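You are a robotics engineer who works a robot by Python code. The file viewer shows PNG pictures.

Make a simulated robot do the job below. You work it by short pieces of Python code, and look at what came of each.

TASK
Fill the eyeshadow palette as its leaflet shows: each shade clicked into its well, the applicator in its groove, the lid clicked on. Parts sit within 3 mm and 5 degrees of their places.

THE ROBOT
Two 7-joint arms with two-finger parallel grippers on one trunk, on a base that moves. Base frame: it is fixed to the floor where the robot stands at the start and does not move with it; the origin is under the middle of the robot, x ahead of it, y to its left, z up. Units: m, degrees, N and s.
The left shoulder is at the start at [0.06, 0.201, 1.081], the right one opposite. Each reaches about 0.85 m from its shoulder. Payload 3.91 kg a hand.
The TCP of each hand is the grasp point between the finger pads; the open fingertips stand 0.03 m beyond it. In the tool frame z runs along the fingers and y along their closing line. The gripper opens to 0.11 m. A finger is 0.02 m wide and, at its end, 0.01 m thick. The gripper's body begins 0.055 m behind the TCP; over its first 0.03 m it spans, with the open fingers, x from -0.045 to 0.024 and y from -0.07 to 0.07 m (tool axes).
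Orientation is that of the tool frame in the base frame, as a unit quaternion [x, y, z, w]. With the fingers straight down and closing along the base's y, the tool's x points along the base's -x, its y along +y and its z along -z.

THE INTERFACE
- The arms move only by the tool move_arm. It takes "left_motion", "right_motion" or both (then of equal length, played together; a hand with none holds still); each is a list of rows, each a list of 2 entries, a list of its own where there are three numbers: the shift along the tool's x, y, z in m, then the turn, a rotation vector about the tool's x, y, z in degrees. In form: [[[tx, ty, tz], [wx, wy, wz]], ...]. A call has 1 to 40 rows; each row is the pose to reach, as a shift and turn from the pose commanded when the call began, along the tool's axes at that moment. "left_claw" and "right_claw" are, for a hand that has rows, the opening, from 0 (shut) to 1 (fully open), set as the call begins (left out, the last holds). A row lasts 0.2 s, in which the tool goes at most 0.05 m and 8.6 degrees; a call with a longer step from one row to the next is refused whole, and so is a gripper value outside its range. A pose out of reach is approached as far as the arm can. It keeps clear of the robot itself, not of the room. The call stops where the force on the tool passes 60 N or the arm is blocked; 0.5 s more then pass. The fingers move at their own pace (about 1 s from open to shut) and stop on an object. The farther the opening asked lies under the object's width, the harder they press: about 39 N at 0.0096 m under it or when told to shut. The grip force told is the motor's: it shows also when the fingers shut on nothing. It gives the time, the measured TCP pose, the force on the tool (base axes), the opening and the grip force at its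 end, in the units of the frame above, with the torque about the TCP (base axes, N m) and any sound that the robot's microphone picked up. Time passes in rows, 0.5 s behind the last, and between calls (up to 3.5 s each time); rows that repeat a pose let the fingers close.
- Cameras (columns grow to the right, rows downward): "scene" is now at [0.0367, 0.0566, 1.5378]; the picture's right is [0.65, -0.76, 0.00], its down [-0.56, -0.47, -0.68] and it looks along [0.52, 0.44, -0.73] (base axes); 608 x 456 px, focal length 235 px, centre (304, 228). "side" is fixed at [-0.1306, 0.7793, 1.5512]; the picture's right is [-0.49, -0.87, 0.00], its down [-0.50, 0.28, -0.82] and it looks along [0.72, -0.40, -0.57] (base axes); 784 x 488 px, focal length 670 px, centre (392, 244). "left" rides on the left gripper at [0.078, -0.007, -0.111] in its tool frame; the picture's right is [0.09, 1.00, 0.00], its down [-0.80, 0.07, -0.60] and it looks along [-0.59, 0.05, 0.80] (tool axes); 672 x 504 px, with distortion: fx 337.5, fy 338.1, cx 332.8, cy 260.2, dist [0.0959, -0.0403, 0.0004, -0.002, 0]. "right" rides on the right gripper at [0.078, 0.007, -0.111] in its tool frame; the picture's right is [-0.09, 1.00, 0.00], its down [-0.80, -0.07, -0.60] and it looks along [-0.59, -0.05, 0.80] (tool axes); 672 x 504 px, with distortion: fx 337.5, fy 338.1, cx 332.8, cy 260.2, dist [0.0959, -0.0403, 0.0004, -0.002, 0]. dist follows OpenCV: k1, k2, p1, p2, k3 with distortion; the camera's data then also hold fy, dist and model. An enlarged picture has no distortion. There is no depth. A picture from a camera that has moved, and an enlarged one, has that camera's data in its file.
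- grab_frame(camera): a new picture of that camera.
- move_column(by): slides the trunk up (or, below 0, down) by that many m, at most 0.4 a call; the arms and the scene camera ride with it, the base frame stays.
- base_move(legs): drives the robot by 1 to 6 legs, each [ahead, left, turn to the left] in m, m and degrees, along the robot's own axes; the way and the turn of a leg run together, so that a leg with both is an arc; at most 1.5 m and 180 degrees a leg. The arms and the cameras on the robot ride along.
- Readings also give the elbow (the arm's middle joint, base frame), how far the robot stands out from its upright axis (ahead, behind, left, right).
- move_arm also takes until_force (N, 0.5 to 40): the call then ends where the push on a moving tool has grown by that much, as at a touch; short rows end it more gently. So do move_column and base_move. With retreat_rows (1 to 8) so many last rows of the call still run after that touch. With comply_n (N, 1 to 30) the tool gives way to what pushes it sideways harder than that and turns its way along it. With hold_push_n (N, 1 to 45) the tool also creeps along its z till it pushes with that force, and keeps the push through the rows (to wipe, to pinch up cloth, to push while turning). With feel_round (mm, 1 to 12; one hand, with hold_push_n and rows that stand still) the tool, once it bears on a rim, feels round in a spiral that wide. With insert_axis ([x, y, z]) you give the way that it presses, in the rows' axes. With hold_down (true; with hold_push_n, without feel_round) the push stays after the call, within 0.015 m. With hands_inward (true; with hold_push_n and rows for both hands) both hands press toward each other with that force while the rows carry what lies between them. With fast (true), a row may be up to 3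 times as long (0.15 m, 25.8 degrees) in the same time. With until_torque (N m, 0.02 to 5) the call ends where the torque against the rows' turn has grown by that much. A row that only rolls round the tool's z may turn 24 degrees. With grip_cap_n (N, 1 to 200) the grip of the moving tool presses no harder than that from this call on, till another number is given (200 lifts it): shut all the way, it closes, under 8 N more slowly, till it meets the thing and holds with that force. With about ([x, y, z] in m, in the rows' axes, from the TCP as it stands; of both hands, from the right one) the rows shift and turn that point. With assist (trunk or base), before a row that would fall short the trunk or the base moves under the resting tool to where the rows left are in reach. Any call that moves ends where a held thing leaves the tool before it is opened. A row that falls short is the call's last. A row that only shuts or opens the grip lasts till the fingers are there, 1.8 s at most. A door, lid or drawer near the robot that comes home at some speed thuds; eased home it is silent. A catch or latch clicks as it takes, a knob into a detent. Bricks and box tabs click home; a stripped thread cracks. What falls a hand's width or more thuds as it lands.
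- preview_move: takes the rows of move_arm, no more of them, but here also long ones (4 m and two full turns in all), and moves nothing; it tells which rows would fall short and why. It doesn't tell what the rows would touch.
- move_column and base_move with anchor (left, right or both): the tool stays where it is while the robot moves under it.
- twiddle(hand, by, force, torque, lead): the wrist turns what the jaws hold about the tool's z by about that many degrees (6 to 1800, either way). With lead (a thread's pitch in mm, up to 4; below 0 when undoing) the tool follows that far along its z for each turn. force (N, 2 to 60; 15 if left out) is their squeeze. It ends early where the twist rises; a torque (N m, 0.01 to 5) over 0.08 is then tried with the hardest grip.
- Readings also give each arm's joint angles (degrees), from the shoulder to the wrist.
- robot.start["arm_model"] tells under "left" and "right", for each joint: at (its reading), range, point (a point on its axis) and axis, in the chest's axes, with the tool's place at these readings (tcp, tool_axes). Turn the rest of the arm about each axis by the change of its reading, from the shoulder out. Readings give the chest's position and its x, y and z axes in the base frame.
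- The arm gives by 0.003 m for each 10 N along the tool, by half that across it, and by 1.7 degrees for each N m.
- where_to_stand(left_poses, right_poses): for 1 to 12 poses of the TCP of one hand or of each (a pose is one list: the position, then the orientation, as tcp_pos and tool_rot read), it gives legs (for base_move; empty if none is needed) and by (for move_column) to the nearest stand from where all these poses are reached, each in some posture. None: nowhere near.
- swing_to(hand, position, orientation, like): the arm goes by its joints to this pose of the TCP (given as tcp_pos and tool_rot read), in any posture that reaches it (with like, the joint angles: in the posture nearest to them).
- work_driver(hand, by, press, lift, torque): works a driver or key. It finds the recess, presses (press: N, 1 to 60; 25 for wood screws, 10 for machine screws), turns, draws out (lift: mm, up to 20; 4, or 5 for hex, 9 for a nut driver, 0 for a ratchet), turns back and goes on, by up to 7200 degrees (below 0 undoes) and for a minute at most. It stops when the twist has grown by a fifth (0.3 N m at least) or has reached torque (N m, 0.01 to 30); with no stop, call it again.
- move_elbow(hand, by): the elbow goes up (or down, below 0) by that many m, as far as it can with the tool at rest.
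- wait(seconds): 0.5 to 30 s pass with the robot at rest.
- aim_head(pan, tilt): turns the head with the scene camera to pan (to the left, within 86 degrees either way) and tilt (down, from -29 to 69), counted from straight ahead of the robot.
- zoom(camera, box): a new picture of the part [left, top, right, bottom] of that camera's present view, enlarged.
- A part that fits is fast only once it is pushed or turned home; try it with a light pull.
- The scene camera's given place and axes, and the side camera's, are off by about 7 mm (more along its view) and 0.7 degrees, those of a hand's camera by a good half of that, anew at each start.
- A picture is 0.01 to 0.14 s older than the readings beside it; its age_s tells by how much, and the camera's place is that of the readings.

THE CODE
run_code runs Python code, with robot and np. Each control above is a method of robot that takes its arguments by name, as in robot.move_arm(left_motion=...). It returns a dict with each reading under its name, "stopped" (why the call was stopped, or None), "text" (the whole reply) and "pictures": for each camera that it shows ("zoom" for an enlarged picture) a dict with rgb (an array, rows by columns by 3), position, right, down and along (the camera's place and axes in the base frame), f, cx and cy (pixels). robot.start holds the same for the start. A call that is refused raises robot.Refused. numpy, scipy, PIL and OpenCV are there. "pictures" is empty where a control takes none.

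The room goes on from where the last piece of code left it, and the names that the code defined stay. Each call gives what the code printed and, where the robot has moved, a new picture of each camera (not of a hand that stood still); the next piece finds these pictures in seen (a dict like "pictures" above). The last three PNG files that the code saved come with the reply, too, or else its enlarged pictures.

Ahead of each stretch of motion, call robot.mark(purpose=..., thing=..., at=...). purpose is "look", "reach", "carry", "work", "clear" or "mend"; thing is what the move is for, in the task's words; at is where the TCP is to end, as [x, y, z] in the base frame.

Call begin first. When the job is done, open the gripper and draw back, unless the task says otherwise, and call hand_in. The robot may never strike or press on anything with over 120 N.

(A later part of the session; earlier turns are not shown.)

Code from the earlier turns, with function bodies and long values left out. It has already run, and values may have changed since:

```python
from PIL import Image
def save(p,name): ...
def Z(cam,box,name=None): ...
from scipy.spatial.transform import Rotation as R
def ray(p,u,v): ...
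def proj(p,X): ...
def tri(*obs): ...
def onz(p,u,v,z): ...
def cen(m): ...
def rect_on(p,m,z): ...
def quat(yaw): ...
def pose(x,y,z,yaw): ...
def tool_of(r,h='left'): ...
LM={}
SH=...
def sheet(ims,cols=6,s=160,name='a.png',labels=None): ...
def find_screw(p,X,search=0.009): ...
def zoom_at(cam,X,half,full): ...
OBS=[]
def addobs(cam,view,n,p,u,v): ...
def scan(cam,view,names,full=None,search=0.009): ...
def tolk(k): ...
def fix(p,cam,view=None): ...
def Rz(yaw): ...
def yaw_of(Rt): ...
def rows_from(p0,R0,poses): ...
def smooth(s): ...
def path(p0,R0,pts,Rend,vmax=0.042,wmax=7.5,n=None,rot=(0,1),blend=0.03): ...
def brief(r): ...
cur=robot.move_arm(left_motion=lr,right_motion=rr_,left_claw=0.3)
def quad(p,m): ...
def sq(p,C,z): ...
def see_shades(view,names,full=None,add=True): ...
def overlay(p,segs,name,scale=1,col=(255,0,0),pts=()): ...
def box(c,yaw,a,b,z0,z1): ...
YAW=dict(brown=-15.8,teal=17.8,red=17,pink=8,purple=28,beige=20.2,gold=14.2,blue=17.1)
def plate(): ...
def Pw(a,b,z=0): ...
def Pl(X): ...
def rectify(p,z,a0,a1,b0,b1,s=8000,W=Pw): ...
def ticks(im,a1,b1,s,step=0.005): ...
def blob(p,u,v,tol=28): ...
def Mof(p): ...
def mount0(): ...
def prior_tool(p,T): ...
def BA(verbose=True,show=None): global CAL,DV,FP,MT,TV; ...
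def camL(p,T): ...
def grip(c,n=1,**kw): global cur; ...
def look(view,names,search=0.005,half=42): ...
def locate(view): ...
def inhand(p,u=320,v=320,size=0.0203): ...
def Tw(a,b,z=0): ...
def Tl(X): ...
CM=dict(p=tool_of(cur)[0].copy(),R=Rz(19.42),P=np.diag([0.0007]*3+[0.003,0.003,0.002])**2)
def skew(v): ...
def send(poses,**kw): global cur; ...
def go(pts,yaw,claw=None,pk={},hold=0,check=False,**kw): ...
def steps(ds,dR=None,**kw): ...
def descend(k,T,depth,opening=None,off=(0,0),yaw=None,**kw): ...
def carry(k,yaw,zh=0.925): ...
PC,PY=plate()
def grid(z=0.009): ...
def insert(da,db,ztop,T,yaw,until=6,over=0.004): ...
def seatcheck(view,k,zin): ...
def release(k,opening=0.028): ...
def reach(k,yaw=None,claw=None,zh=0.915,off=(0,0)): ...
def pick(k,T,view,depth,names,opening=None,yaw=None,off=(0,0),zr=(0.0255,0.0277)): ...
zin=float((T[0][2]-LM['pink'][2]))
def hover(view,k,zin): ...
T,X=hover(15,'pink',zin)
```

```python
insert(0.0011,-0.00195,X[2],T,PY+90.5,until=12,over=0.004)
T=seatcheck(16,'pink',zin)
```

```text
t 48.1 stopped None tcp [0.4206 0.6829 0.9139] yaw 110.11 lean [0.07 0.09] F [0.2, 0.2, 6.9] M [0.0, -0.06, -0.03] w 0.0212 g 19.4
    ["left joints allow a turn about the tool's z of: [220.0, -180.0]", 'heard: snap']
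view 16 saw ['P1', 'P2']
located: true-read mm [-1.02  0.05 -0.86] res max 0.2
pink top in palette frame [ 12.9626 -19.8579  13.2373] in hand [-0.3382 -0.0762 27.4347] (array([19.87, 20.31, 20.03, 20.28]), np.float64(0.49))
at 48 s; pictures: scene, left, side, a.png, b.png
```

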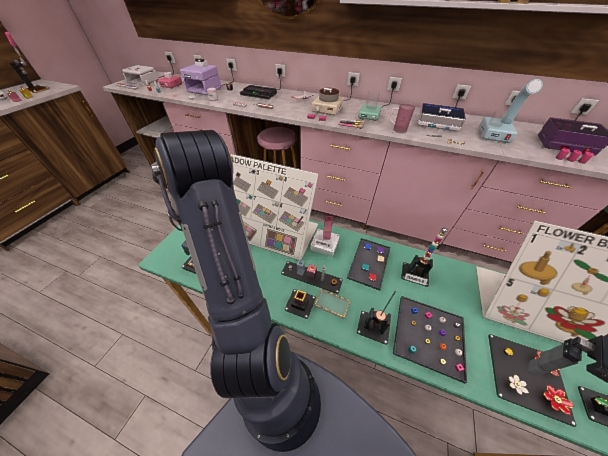

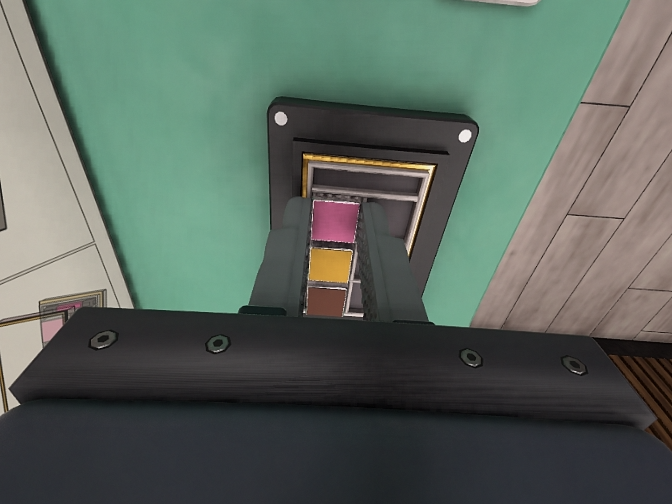

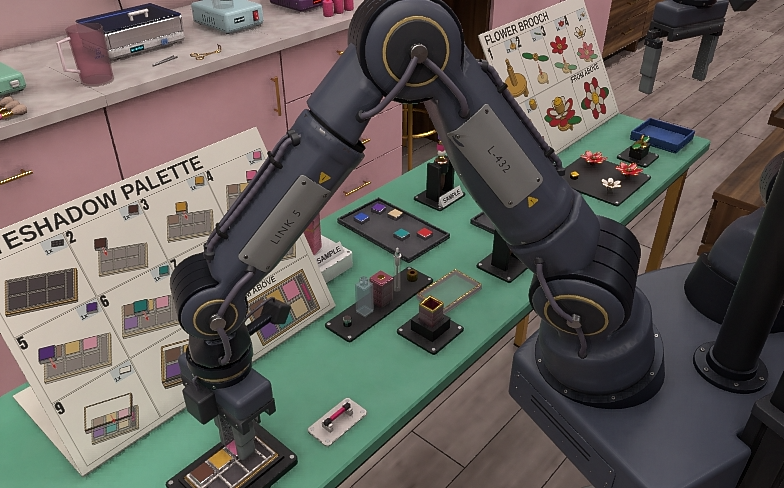

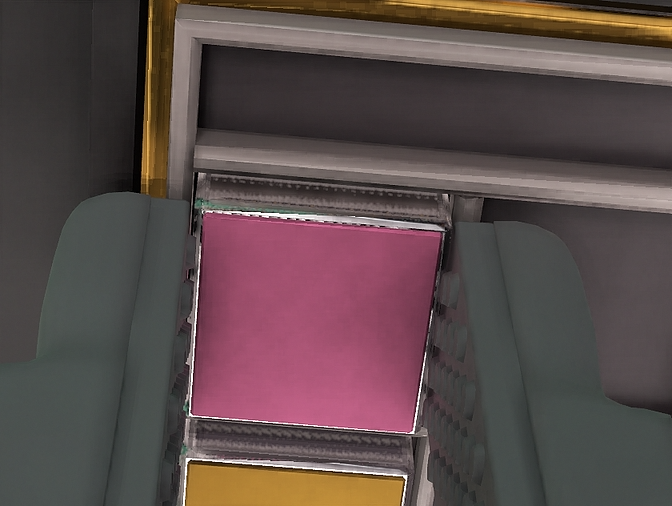

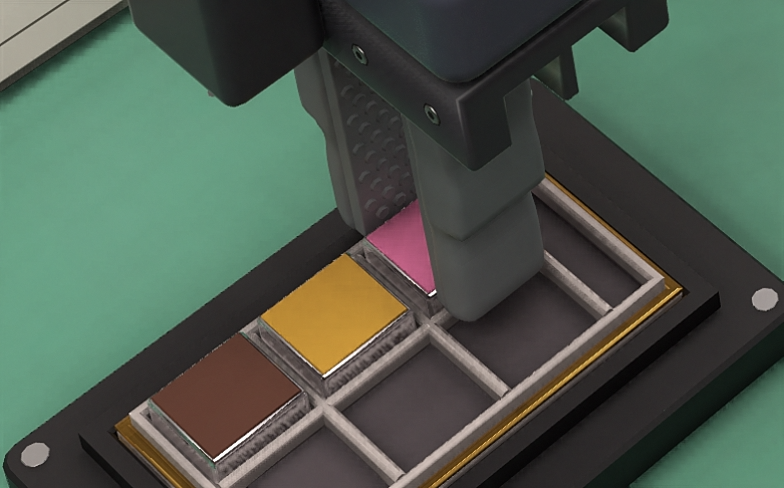

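```python
release('pink shade')
reach('purple')
look(17,['red','teal','beige','purple','blue']); T=locate(17)
print('purple in tool',T[1].inv().apply(LM['purple']-T[0])*1000,yaw_of(T[1]))
k1=Z('left',[215,100,415,250],'a.png'); ks1=Z('side',[325,170,455,251],'b.png'); ps1=Z('side',[165,407,295,488],'c.png')
```

```text
t 48.4 stopped None tcp [0.4206 0.6829 0.9139] yaw 110.11 lean [-0.03  0.16] F [-0.1, -0.4, 4.8] M [-0.04, -0.05, 0.0] w 0.0212 g 19.8
    ["left joints allow a turn about the tool's z of: [220.0, -180.0]"]
t 49.6 stopped None tcp [0.4202 0.6826 0.9133] yaw 110.04 lean [-0.25  0.04] F [0.4, 0.0, 0.3] M [0.01, -0.02, 0.0] w 0.028 g 0.1
    ["left joints allow a turn about the tool's z of: [220.0, -180.0]"]
21 every row is in reach
t 54.3 stopped None tcp [0.8399 0.2702 0.917 ] yaw 27.91 lean [ 0.06 -0.22] F [-0.3, -0.5, 0.4] M [0.03, -0.04, 0.01] w 0.028 g 0.1
    ["left joints allow a turn about the tool's z of: [230.0, -170.0]"]
view 17 saw ['beige', 'purple']
located: true-read mm [-0.6  -0.87  0.01] res max 0.4
purple in tool [-0.7642 -0.503  43.0158] 27.9177434239453
at 54 s; pictures: scene, left, side, a.png, b.png, c.png
```

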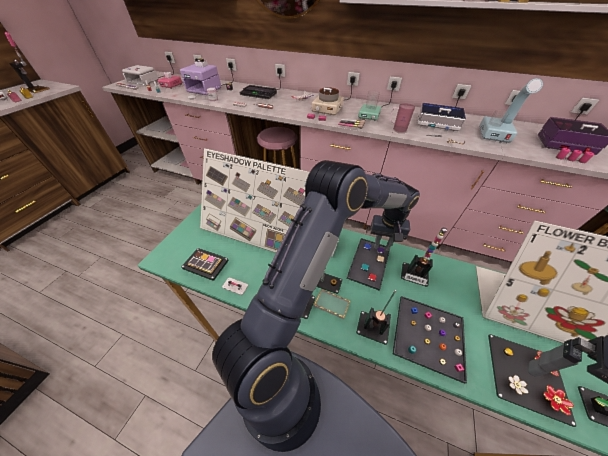

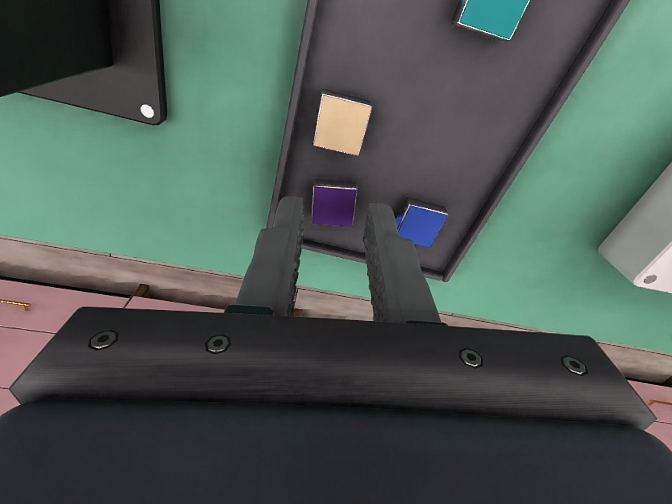

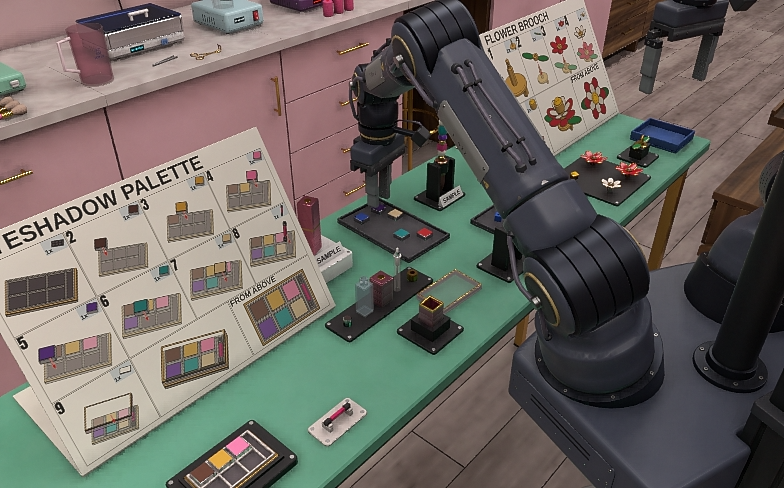

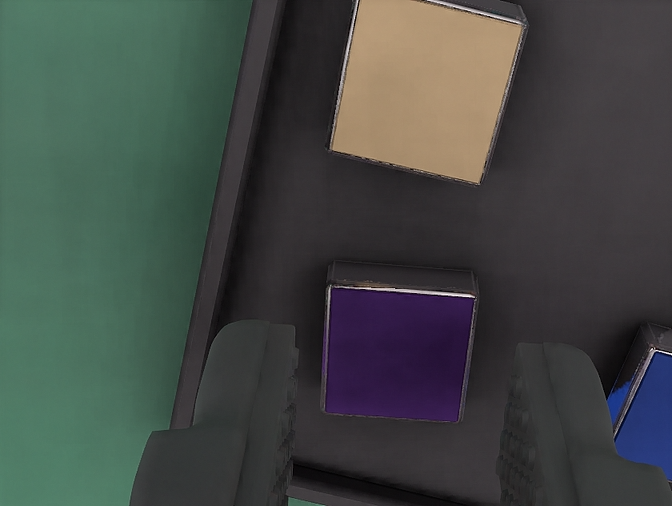

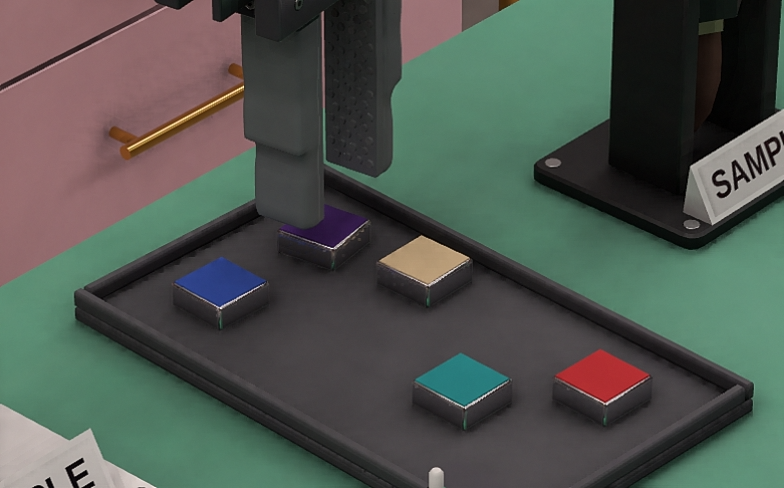

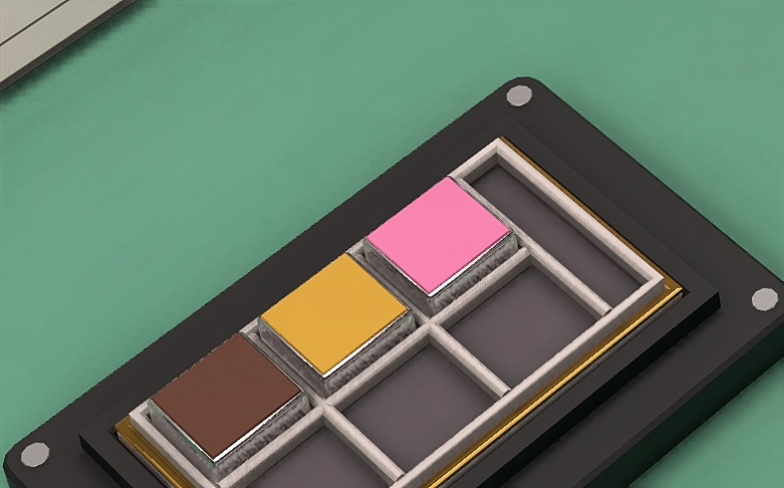

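```python
ct=pick('purple',T,18,0.0036,['teal','beige','purple','blue'],zr=(0.0255,0.028))
assert cur['left_grasp_force']>15 and 0.0205<cur['left_grip_width']<0.022
zin=float(ct[2])
carry('purple',PY)
T,X=hover(19,'purple',zin)
```

```text
t 55.4 stopped None tcp [0.8405 0.2702 0.9007] yaw 27.91 lean [0. 0.] F [0.0, 0.1, 0.3] M [-0.03, 0.01, 0.0] w 0.028 g 0.0
    ["left joints allow a turn about the tool's z of: [230.0, -170.0]"]
view 18 saw ['beige', 'purple']
located: true-read mm [ 0.33 -0.69 -0.28] res max 0.5
purple in tool [ 0.7058 -0.0774 26.4327] 27.925034699912466
t 55.9 stopped None tcp [0.8404 0.2697 0.8997] yaw 27.88 lean [-0.08 -0.14] F [1.0, -0.5, 1.9] M [0.02, -0.02, 0.02] w 0.0211 g 19.6
    ["left joints allow a turn about the tool's z of: [230.0, -170.0]"]
(array([ 0.0023, -0.0004,  0.0242]), array([20.49, 20.02, 20.27, 20.02]), np.float64(0.05))
22 every row is in reach
t 60.8 stopped None tcp [0.3776 0.723  0.9249] yaw 19.58 lean [-0.13  0.09] F [-0.7, -0.2, 0.8] M [-0.01, 0.02, 0.03] w 0.0211 g 19.2
    ["left joints allow a turn about the tool's z of: [110.0, -280.0]"]
view 19 saw ['P1', 'P2', 'P4', 'A1', 'A2']
located: true-read mm [ 0.35  0.16 -0.29] res max 0.4
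purple pan [-13.8913  31.4834  25.8133] in hand [ 0.9291 -0.1324 26.4327] (array([19.96, 20.35, 19.8 , 20.34]), np.float64(-0.27)) yaw -0.010279161603008902 [-0.13    0.0665]
at 61 s; pictures: scene, left, side, c.png, a.png, b.png
```

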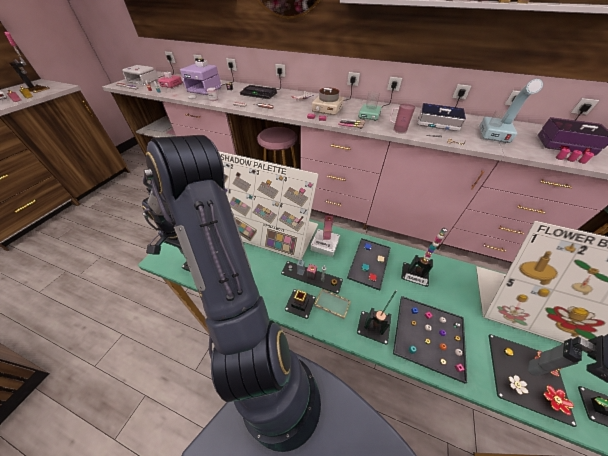

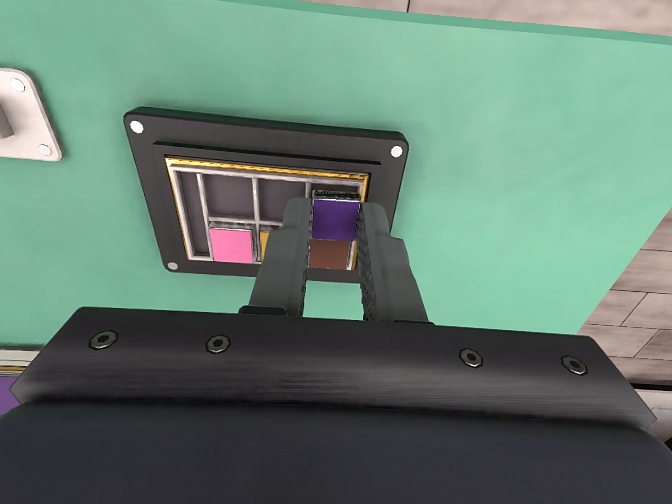

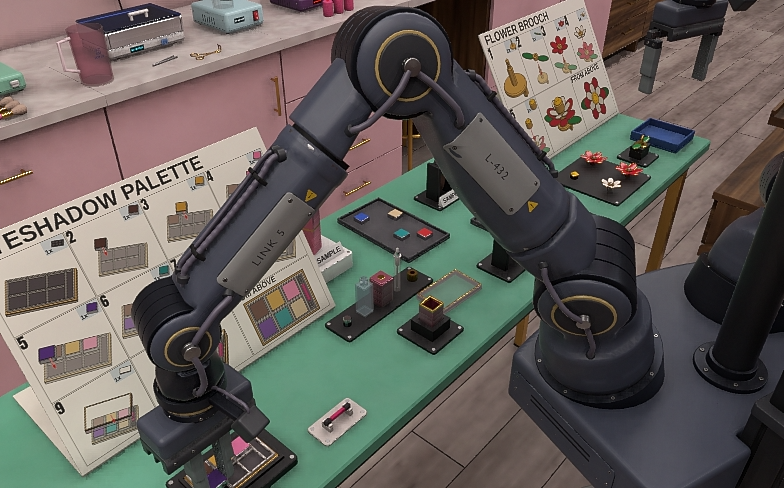

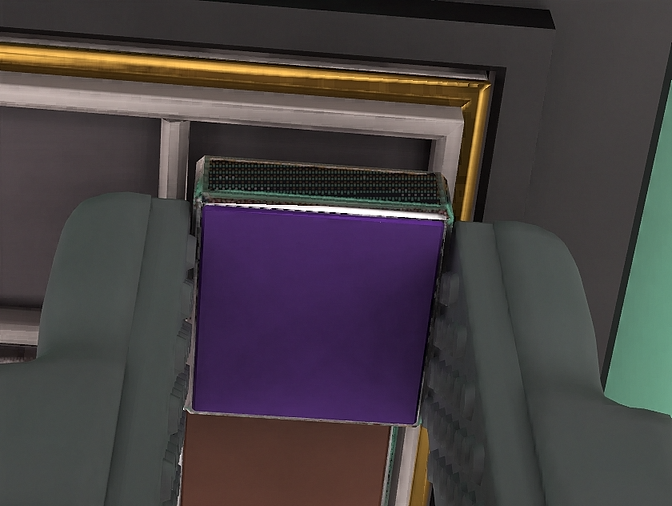

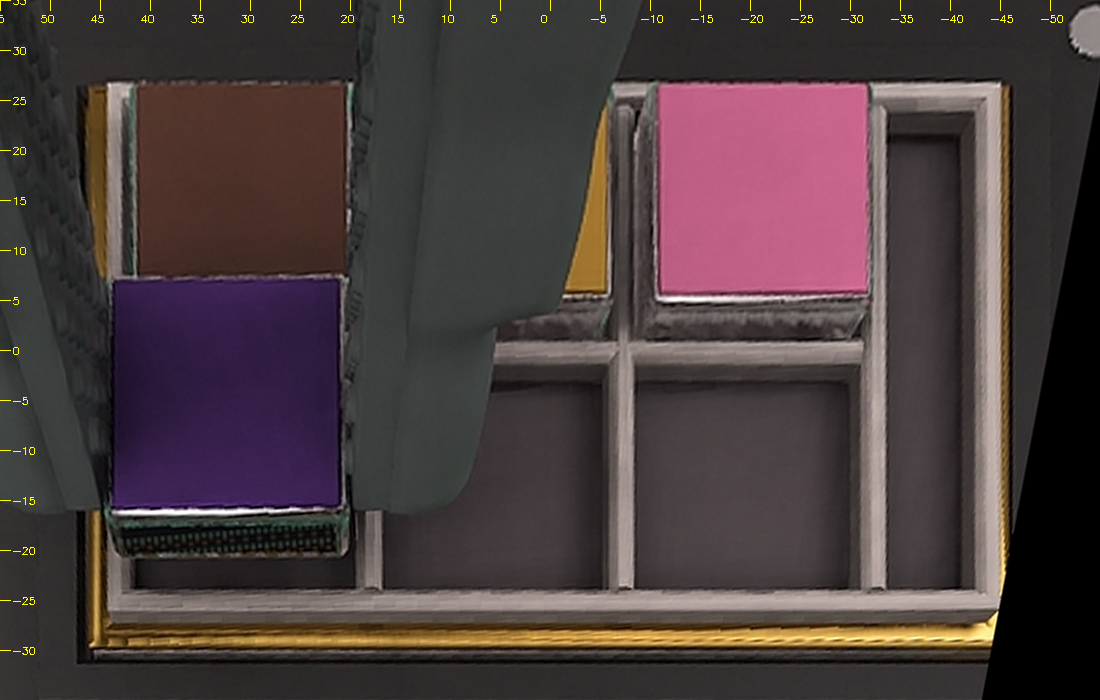

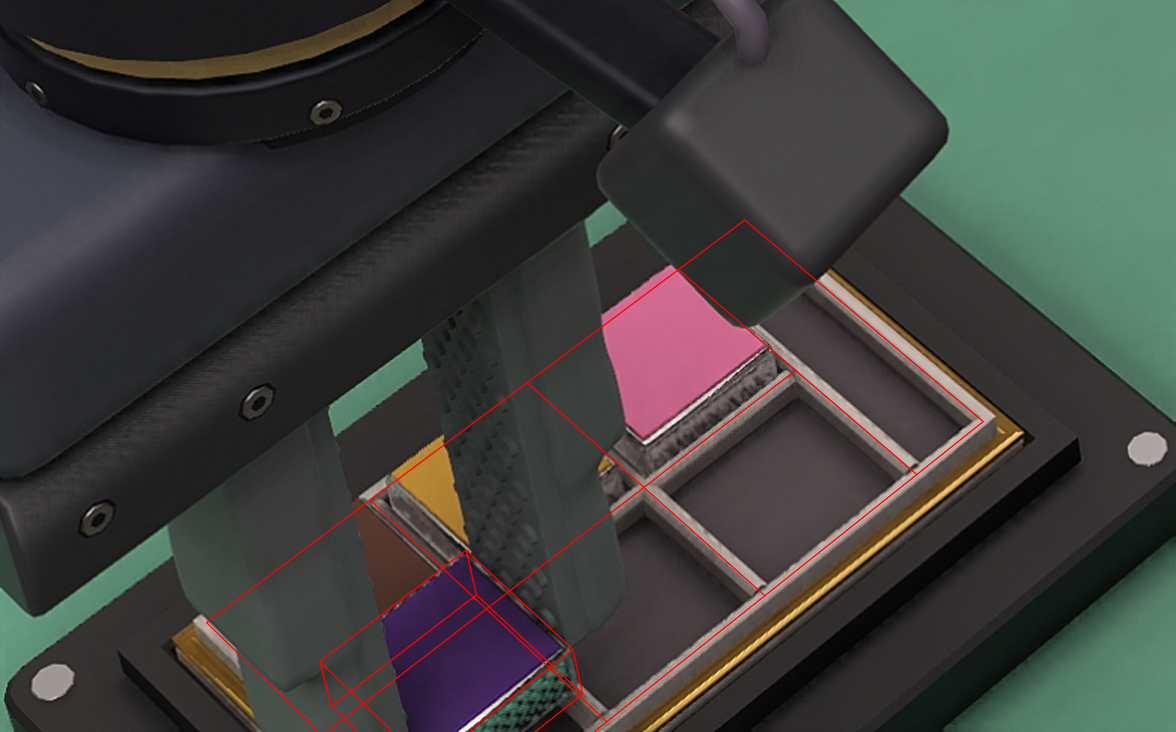

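```python
insert(0.00135,-0.00115,X[2],T,PY-0.15,until=12,over=0.004)
T=seatcheck(20,'purple',zin)
```

```text
t 63.4 stopped None tcp [0.3797 0.7244 0.9121] yaw 19.34 lean [-0.17  0.32] F [-1.0, 1.1, 7.4] M [0.09, 0.06, -0.03] w 0.0211 g 19.0
    ["left joints allow a turn about the tool's z of: [120.0, -280.0]", 'heard: snap']
view 20 saw ['P1', 'P2', 'P4']
located: true-read mm [-0.11 -1.62  0.18] res max 0.3
purple top in palette frame [-12.4526  30.696   13.4841] in hand [ 0.9223 -0.117  26.4327] (array([19.97, 20.34, 19.77, 20.33]), np.float64(-0.35))
at 63 s; pictures: scene, left, side, a.png, b.png
```

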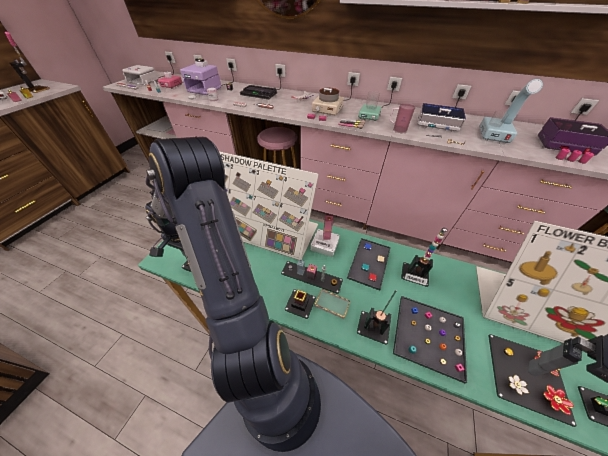

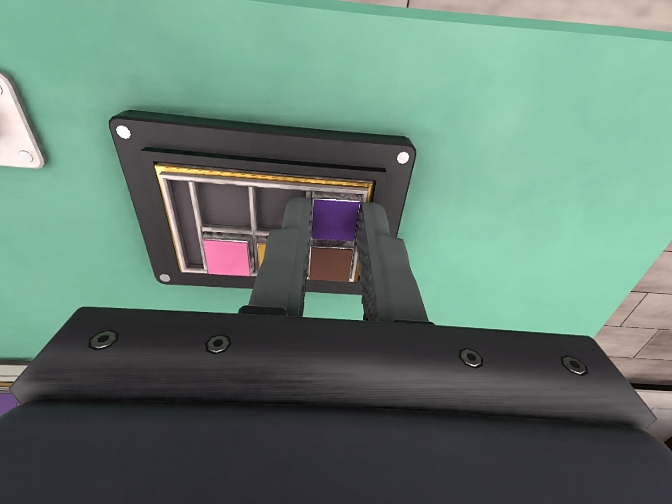

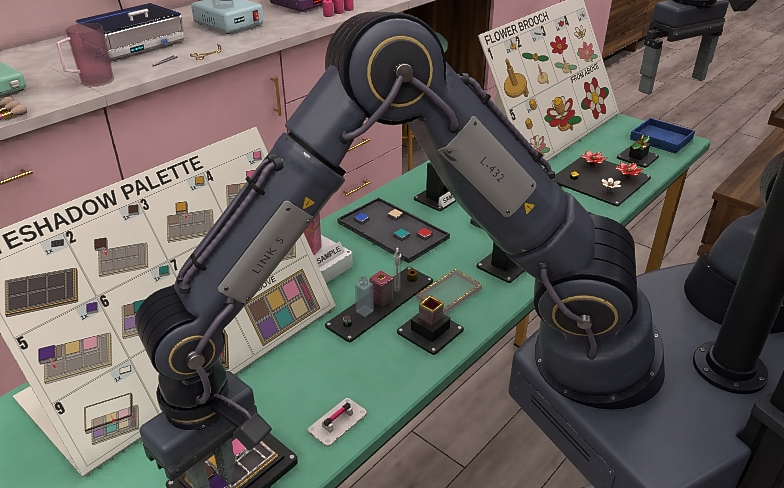

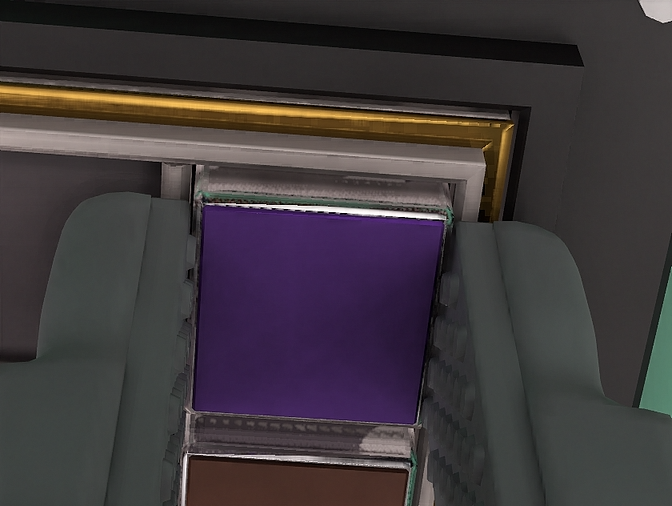

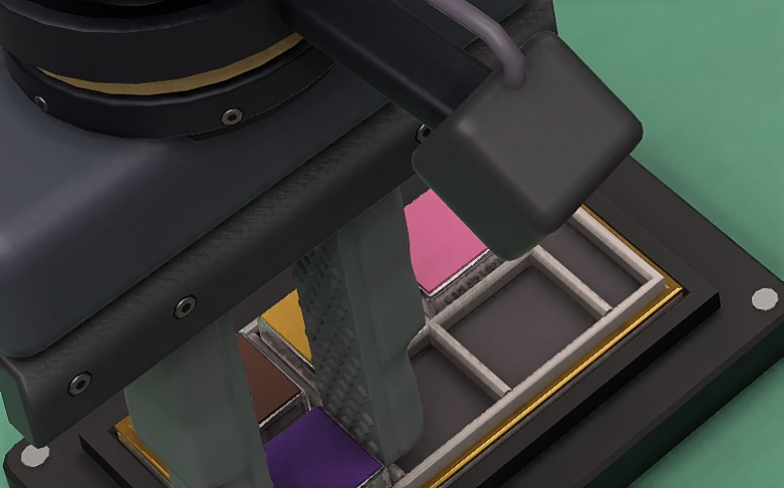

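```python
release('purple shade')
reach('teal')
look(21,['red','teal','beige','blue','Q4']); T=locate(21)
print('teal in tool',T[1].inv().apply(LM['teal']-T[0])*1000,yaw_of(T[1]))
k1=Z('left',[215,100,415,250],'a.png'); ps1=Z('side',[165,407,295,488],'c.png')
```

```text
t 63.9 stopped None tcp [0.3798 0.7243 0.9121] yaw 19.45 lean [-0.32  0.53] F [0.5, 3.8, 2.7] M [0.16, 0.05, 0.03] w 0.0211 g 19.1
    ["left joints allow a turn about the tool's z of: [110.0, -280.0]"]
t 65.1 stopped None tcp [0.3797 0.7244 0.9123] yaw 19.45 lean [-0.44  0.51] F [0.3, 1.1, -0.9] M [0.01, 0.01, 0.0] w 0.028 g 0.0
    ["left joints allow a turn about the tool's z of: [110.0, -280.0]"]
20 every row is in reach
t 69.7 stopped None tcp [0.7412 0.2708 0.9132] yaw 17.72 lean [-0.02  0.11] F [0.6, -0.1, 0.2] M [-0.01, 0.0, -0.02] w 0.028 g 0.0
    ["left joints allow a turn about the tool's z of: [230.0, -200.0]"]
view 21 saw ['red', 'Q4']
located: true-read mm [0.05 1.35 1.02] res max 0.2
teal in tool [-1.3203  1.714  40.2218] 17.69456385860366
at 70 s; pictures: scene, left, side, a.png, c.png
```

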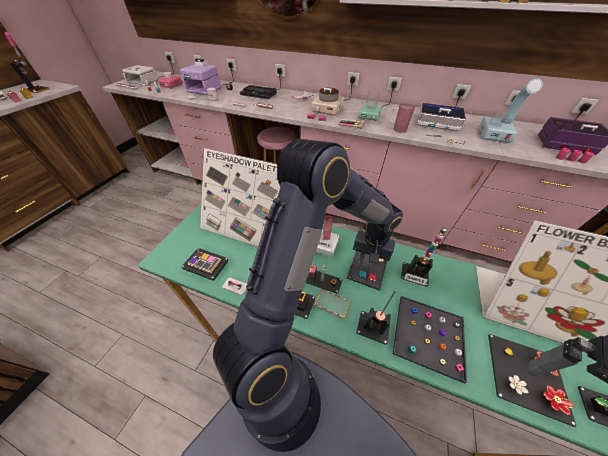

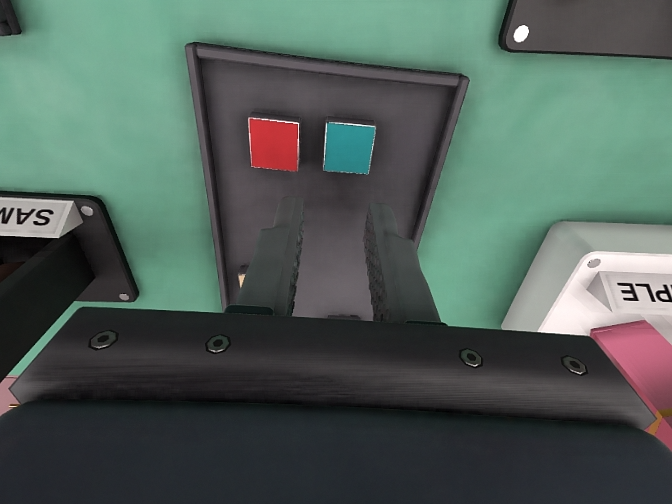

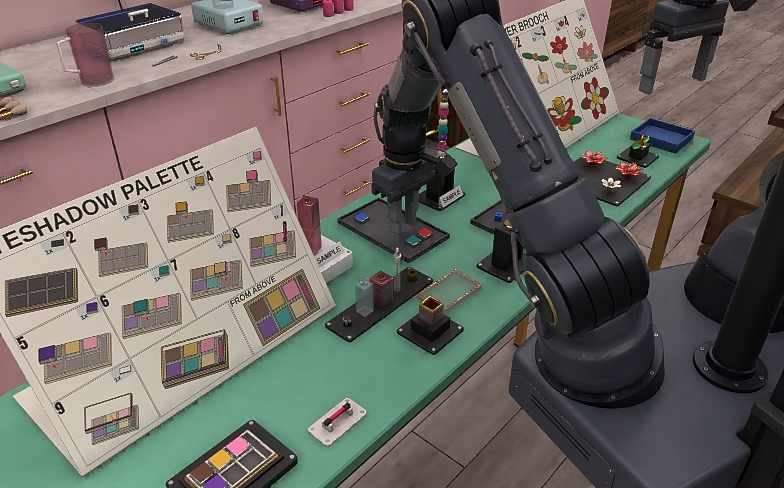

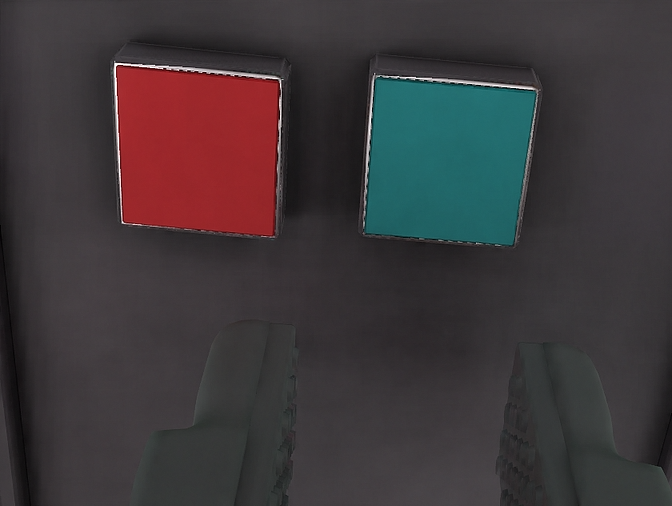

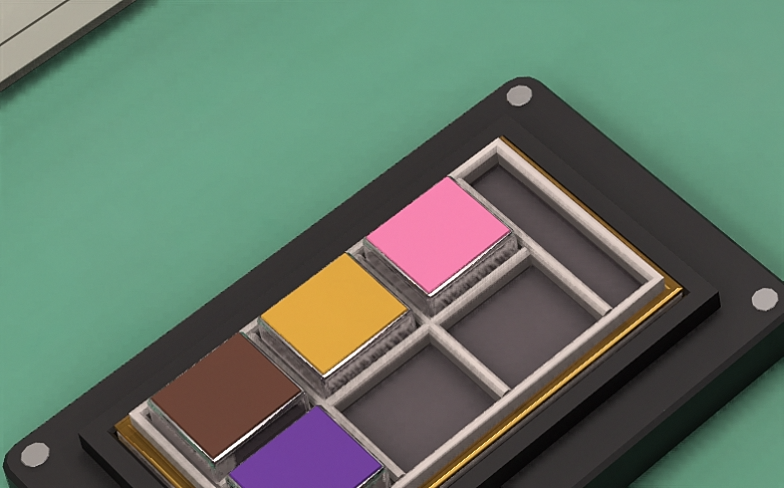

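```python
OBS[:]=[o for o in OBS]
for o in OBS:
    if o['n']=='teal': o['n']='teal0'
LM['teal0']=LM['teal'].copy(); SH['teal0']=SH['teal']
kz=Z('left',[290,100,410,190])
C,mid=quad(kz,blob(kz,330,260)); c,l,a=sq(camL(kz,T),C,LM['red'][2]); print('teal',c,l,a,Tl(c)*1000,'moved',(c-LM['teal0'])*1000)
LM['teal']=c; YAW['teal']=a
ks=Z('side',[330,185,460,266],'a.png'); A=fix(ks,'side')
for k in ['teal','red','blue']:
    u,v=proj(A,LM[k])[0]; C,mid=quad(ks,blob(ks,u,v)); c,l,a=sq(A,C,LM[k][2]); print(k,c,l,a,(c-LM[k])*1000)
Z('side',[285,385,385,455],'b.png'); Z('side',[385,255,505,360],'c.png')
print(cur['text'])
```

```text
teal [0.7125 0.2668 0.874 ] [20.2  20.19 20.15 20.18] 17.68 [-59.9844  17.9115   0.0748] moved [-29.4594  -7.4464  -0.0162]
teal [0.7124 0.2668 0.874 ] [20.01 20.09 20.09 19.69] 18.29 [-0.1053  0.0221  0.    ]
red [0.7234 0.2364 0.874 ] [20.27 20.06 20.14 20.16] 17.06 [-0.1367 -0.0114  0.    ]
blue [0.8254 0.3132 0.874 ] [19.94 19.94 20.03 19.92] 17.06 [-0.2254  0.0719  0.    ]
time: 69.7
left_tcp_pos: [0.7412, 0.2708, 0.9132]
left_tool_rot: [-0.154, 0.988, 0.001, 0.0]
left_contact_force: [0.6, -0.1, 0.2]
left_moment: [-0.01, 0.0, -0.02]
left_grip_width: 0.028
left_grasp_force: 0.0
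left_joint angles: [-8.8, 41.8, -7.7, 93.6, -20.4, 47.8, 35.0]
left_elbow: [0.5185, 0.342, 1.3317]
right_tcp_pos: [0.5576, -0.1208, 1.1704]
right_tool_rot: [0.001, 1.0, 0.0, -0.001]
right_contact_force: [0.5, -0.3, -0.2]
right_moment: [0.03, 0.03, 0.04]
right_grip_width: 0.1102
right_grasp_force: 0.2
right_joint angles: [-36.1, -4.9, -14.5, 105.5, -19.9, 87.2, 24.1]
right_elbow: [0.272, -0.249, 1.3892]
left joints allow a turn about the tool's z of: [230.0, -200.0]
trunk travel left (down, up): [-0.525, 0.065]
robot x, y, heading: [0.2355, 0.0878, -0.4]
stands out: [0.558, 0.287, 0.316, 0.406]
chest position: [0.2377, 0.0856, 1.0807]
chest axes: [[1.0, -0.0015, -0.0016], [0.0015, 1.0, 0.0002], [0.0016, -0.0002, 1.0]]
head pan, tilt: [40.3, 46.8]
at 70 s; pictures: a.png, b.png, c.png
```

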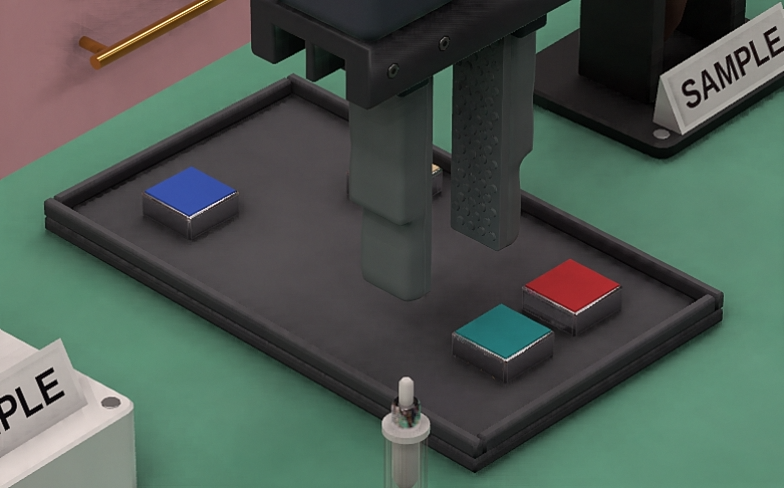

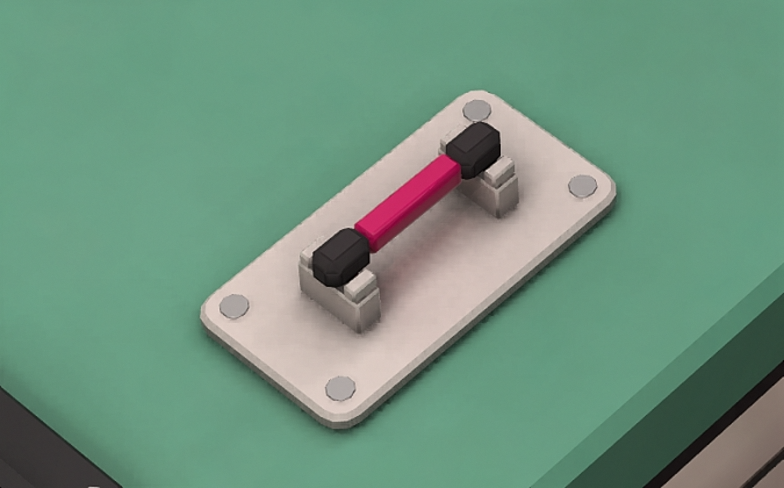

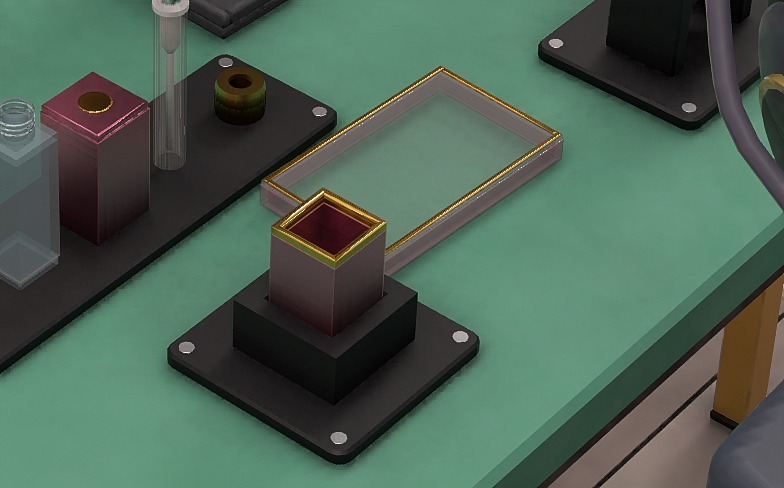

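```python
g=LM['teal']; YAW['teal']=17.7+90
robot.mark(purpose='reach',thing='teal shade',at=[float(g[0]),float(g[1]),float(g[2]+0.027)])
go([[g[0],g[1],0.915]],YAW['teal'],pk=dict(wmax=8.4),check=True)
look(22,['red','teal','beige','blue','Q4','Q1','N3']); T=locate(22)
print('teal in tool',T[1].inv().apply(LM['teal']-T[0])*1000,yaw_of(T[1]))
k1=Z('left',[235,100,435,250],'a.png')
```

```text
13 every row is in reach
t 72.7 stopped None tcp [0.7119 0.2661 0.9174] yaw 107.98 lean [-0.16 -0.03] F [-0.3, 0.0, 0.2] M [-0.01, -0.02, 0.0] w 0.028 g 0.1
    ["left joints allow a turn about the tool's z of: [330.0, -110.0]"]
view 22 saw ['red', 'teal', 'beige', 'blue', 'Q1', 'N3']
located: true-read mm [ 0.71 -0.05 -0.19] res max 0.6
teal in tool [-0.7016 -0.1855 43.2218] 107.95264528324147
at 73 s; pictures: scene, left, side, a.png
```

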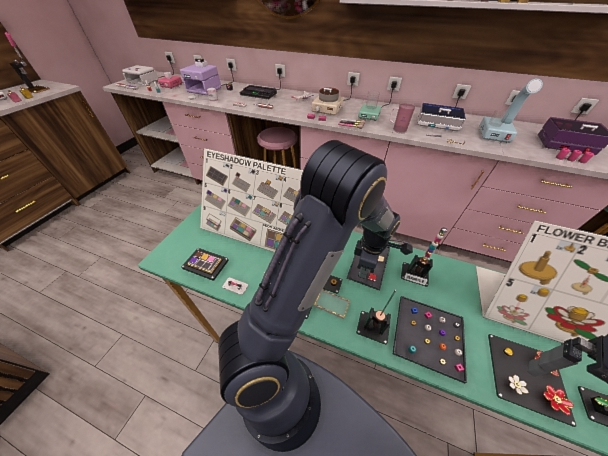

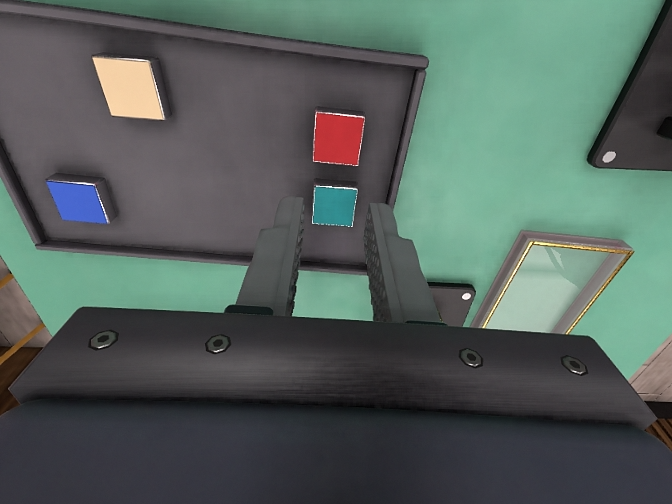

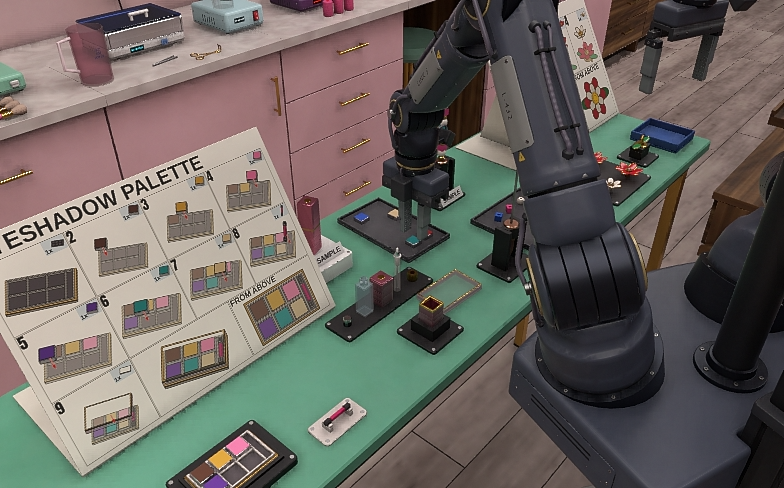

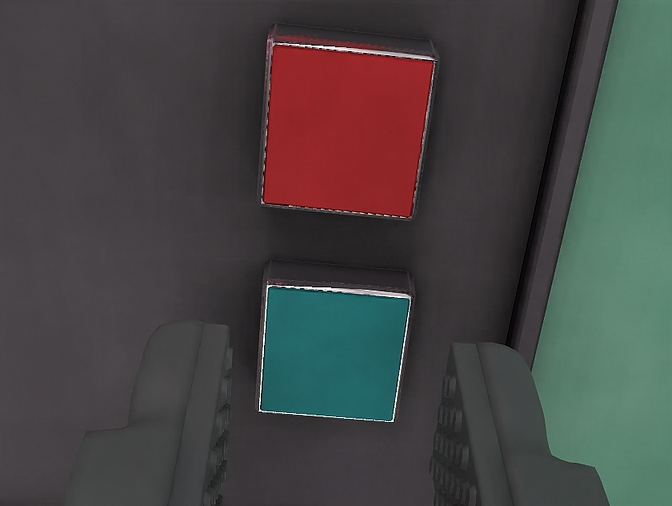

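```python
lid22=Z('left',[460,210,660,345]); 
ct=pick('teal',T,23,0.0027,['red','teal','beige','blue','N3'],zr=(0.0265,0.028))
assert cur['left_grasp_force']>15 and 0.0205<cur['left_grip_width']<0.022
zin=float(ct[2])
carry('teal',PY+90,zh=0.926)
T,X=hover(24,'teal',zin)
```

```text
t 73.8 stopped None tcp [0.7128 0.2666 0.9   ] yaw 107.41 lean [-0.18  0.14] F [0.5, -0.1, -0.1] M [0.08, 0.05, -0.02] w 0.028 g 0.0
    ["left joints allow a turn about the tool's z of: [330.0, -110.0]"]
view 23 saw ['red', 'teal', 'beige', 'blue', 'N3']
located: true-read mm [-0.36  0.04  1.08] res max 0.8
teal in tool [-0.0983 -0.1832 27.0881] 107.37972410238699
t 74.9 stopped None tcp [0.7133 0.2661 0.8997] yaw 107.41 lean [-0.25  0.04] F [-0.7, -0.2, 0.1] M [-0.02, 0.0, -0.01] w 0.0213 g 19.1
    ["left joints allow a turn about the tool's z of: [330.0, -110.0]"]
(array([-0.0012,  0.    ,  0.0278]), array([20.03, 20.39, 19.95, 20.42]), np.float64(-0.11))
19 every row is in reach
t 79.3 stopped None tcp [0.3856 0.698  0.9278] yaw 109.38 lean [0.23 0.12] F [-0.5, 1.4, -0.5] M [-0.01, 0.0, -0.01] w 0.0213 g 20.1
    ["left joints allow a turn about the tool's z of: [250.0, -120.0]"]
view 24 saw ['P1', 'P2', 'P3']
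located: true-read mm [1.02 0.91 0.39] res max 0.2
teal pan [-12.7466   6.7677  28.7349] in hand [-0.9105 -0.0013 27.0881] (array([19.86, 20.37, 19.88, 20.38]), np.float64(-0.09)) yaw 89.70632453672437 [0.1762 0.1675]
at 79 s; pictures: scene, left, side, c.png, a.png, b.png
```

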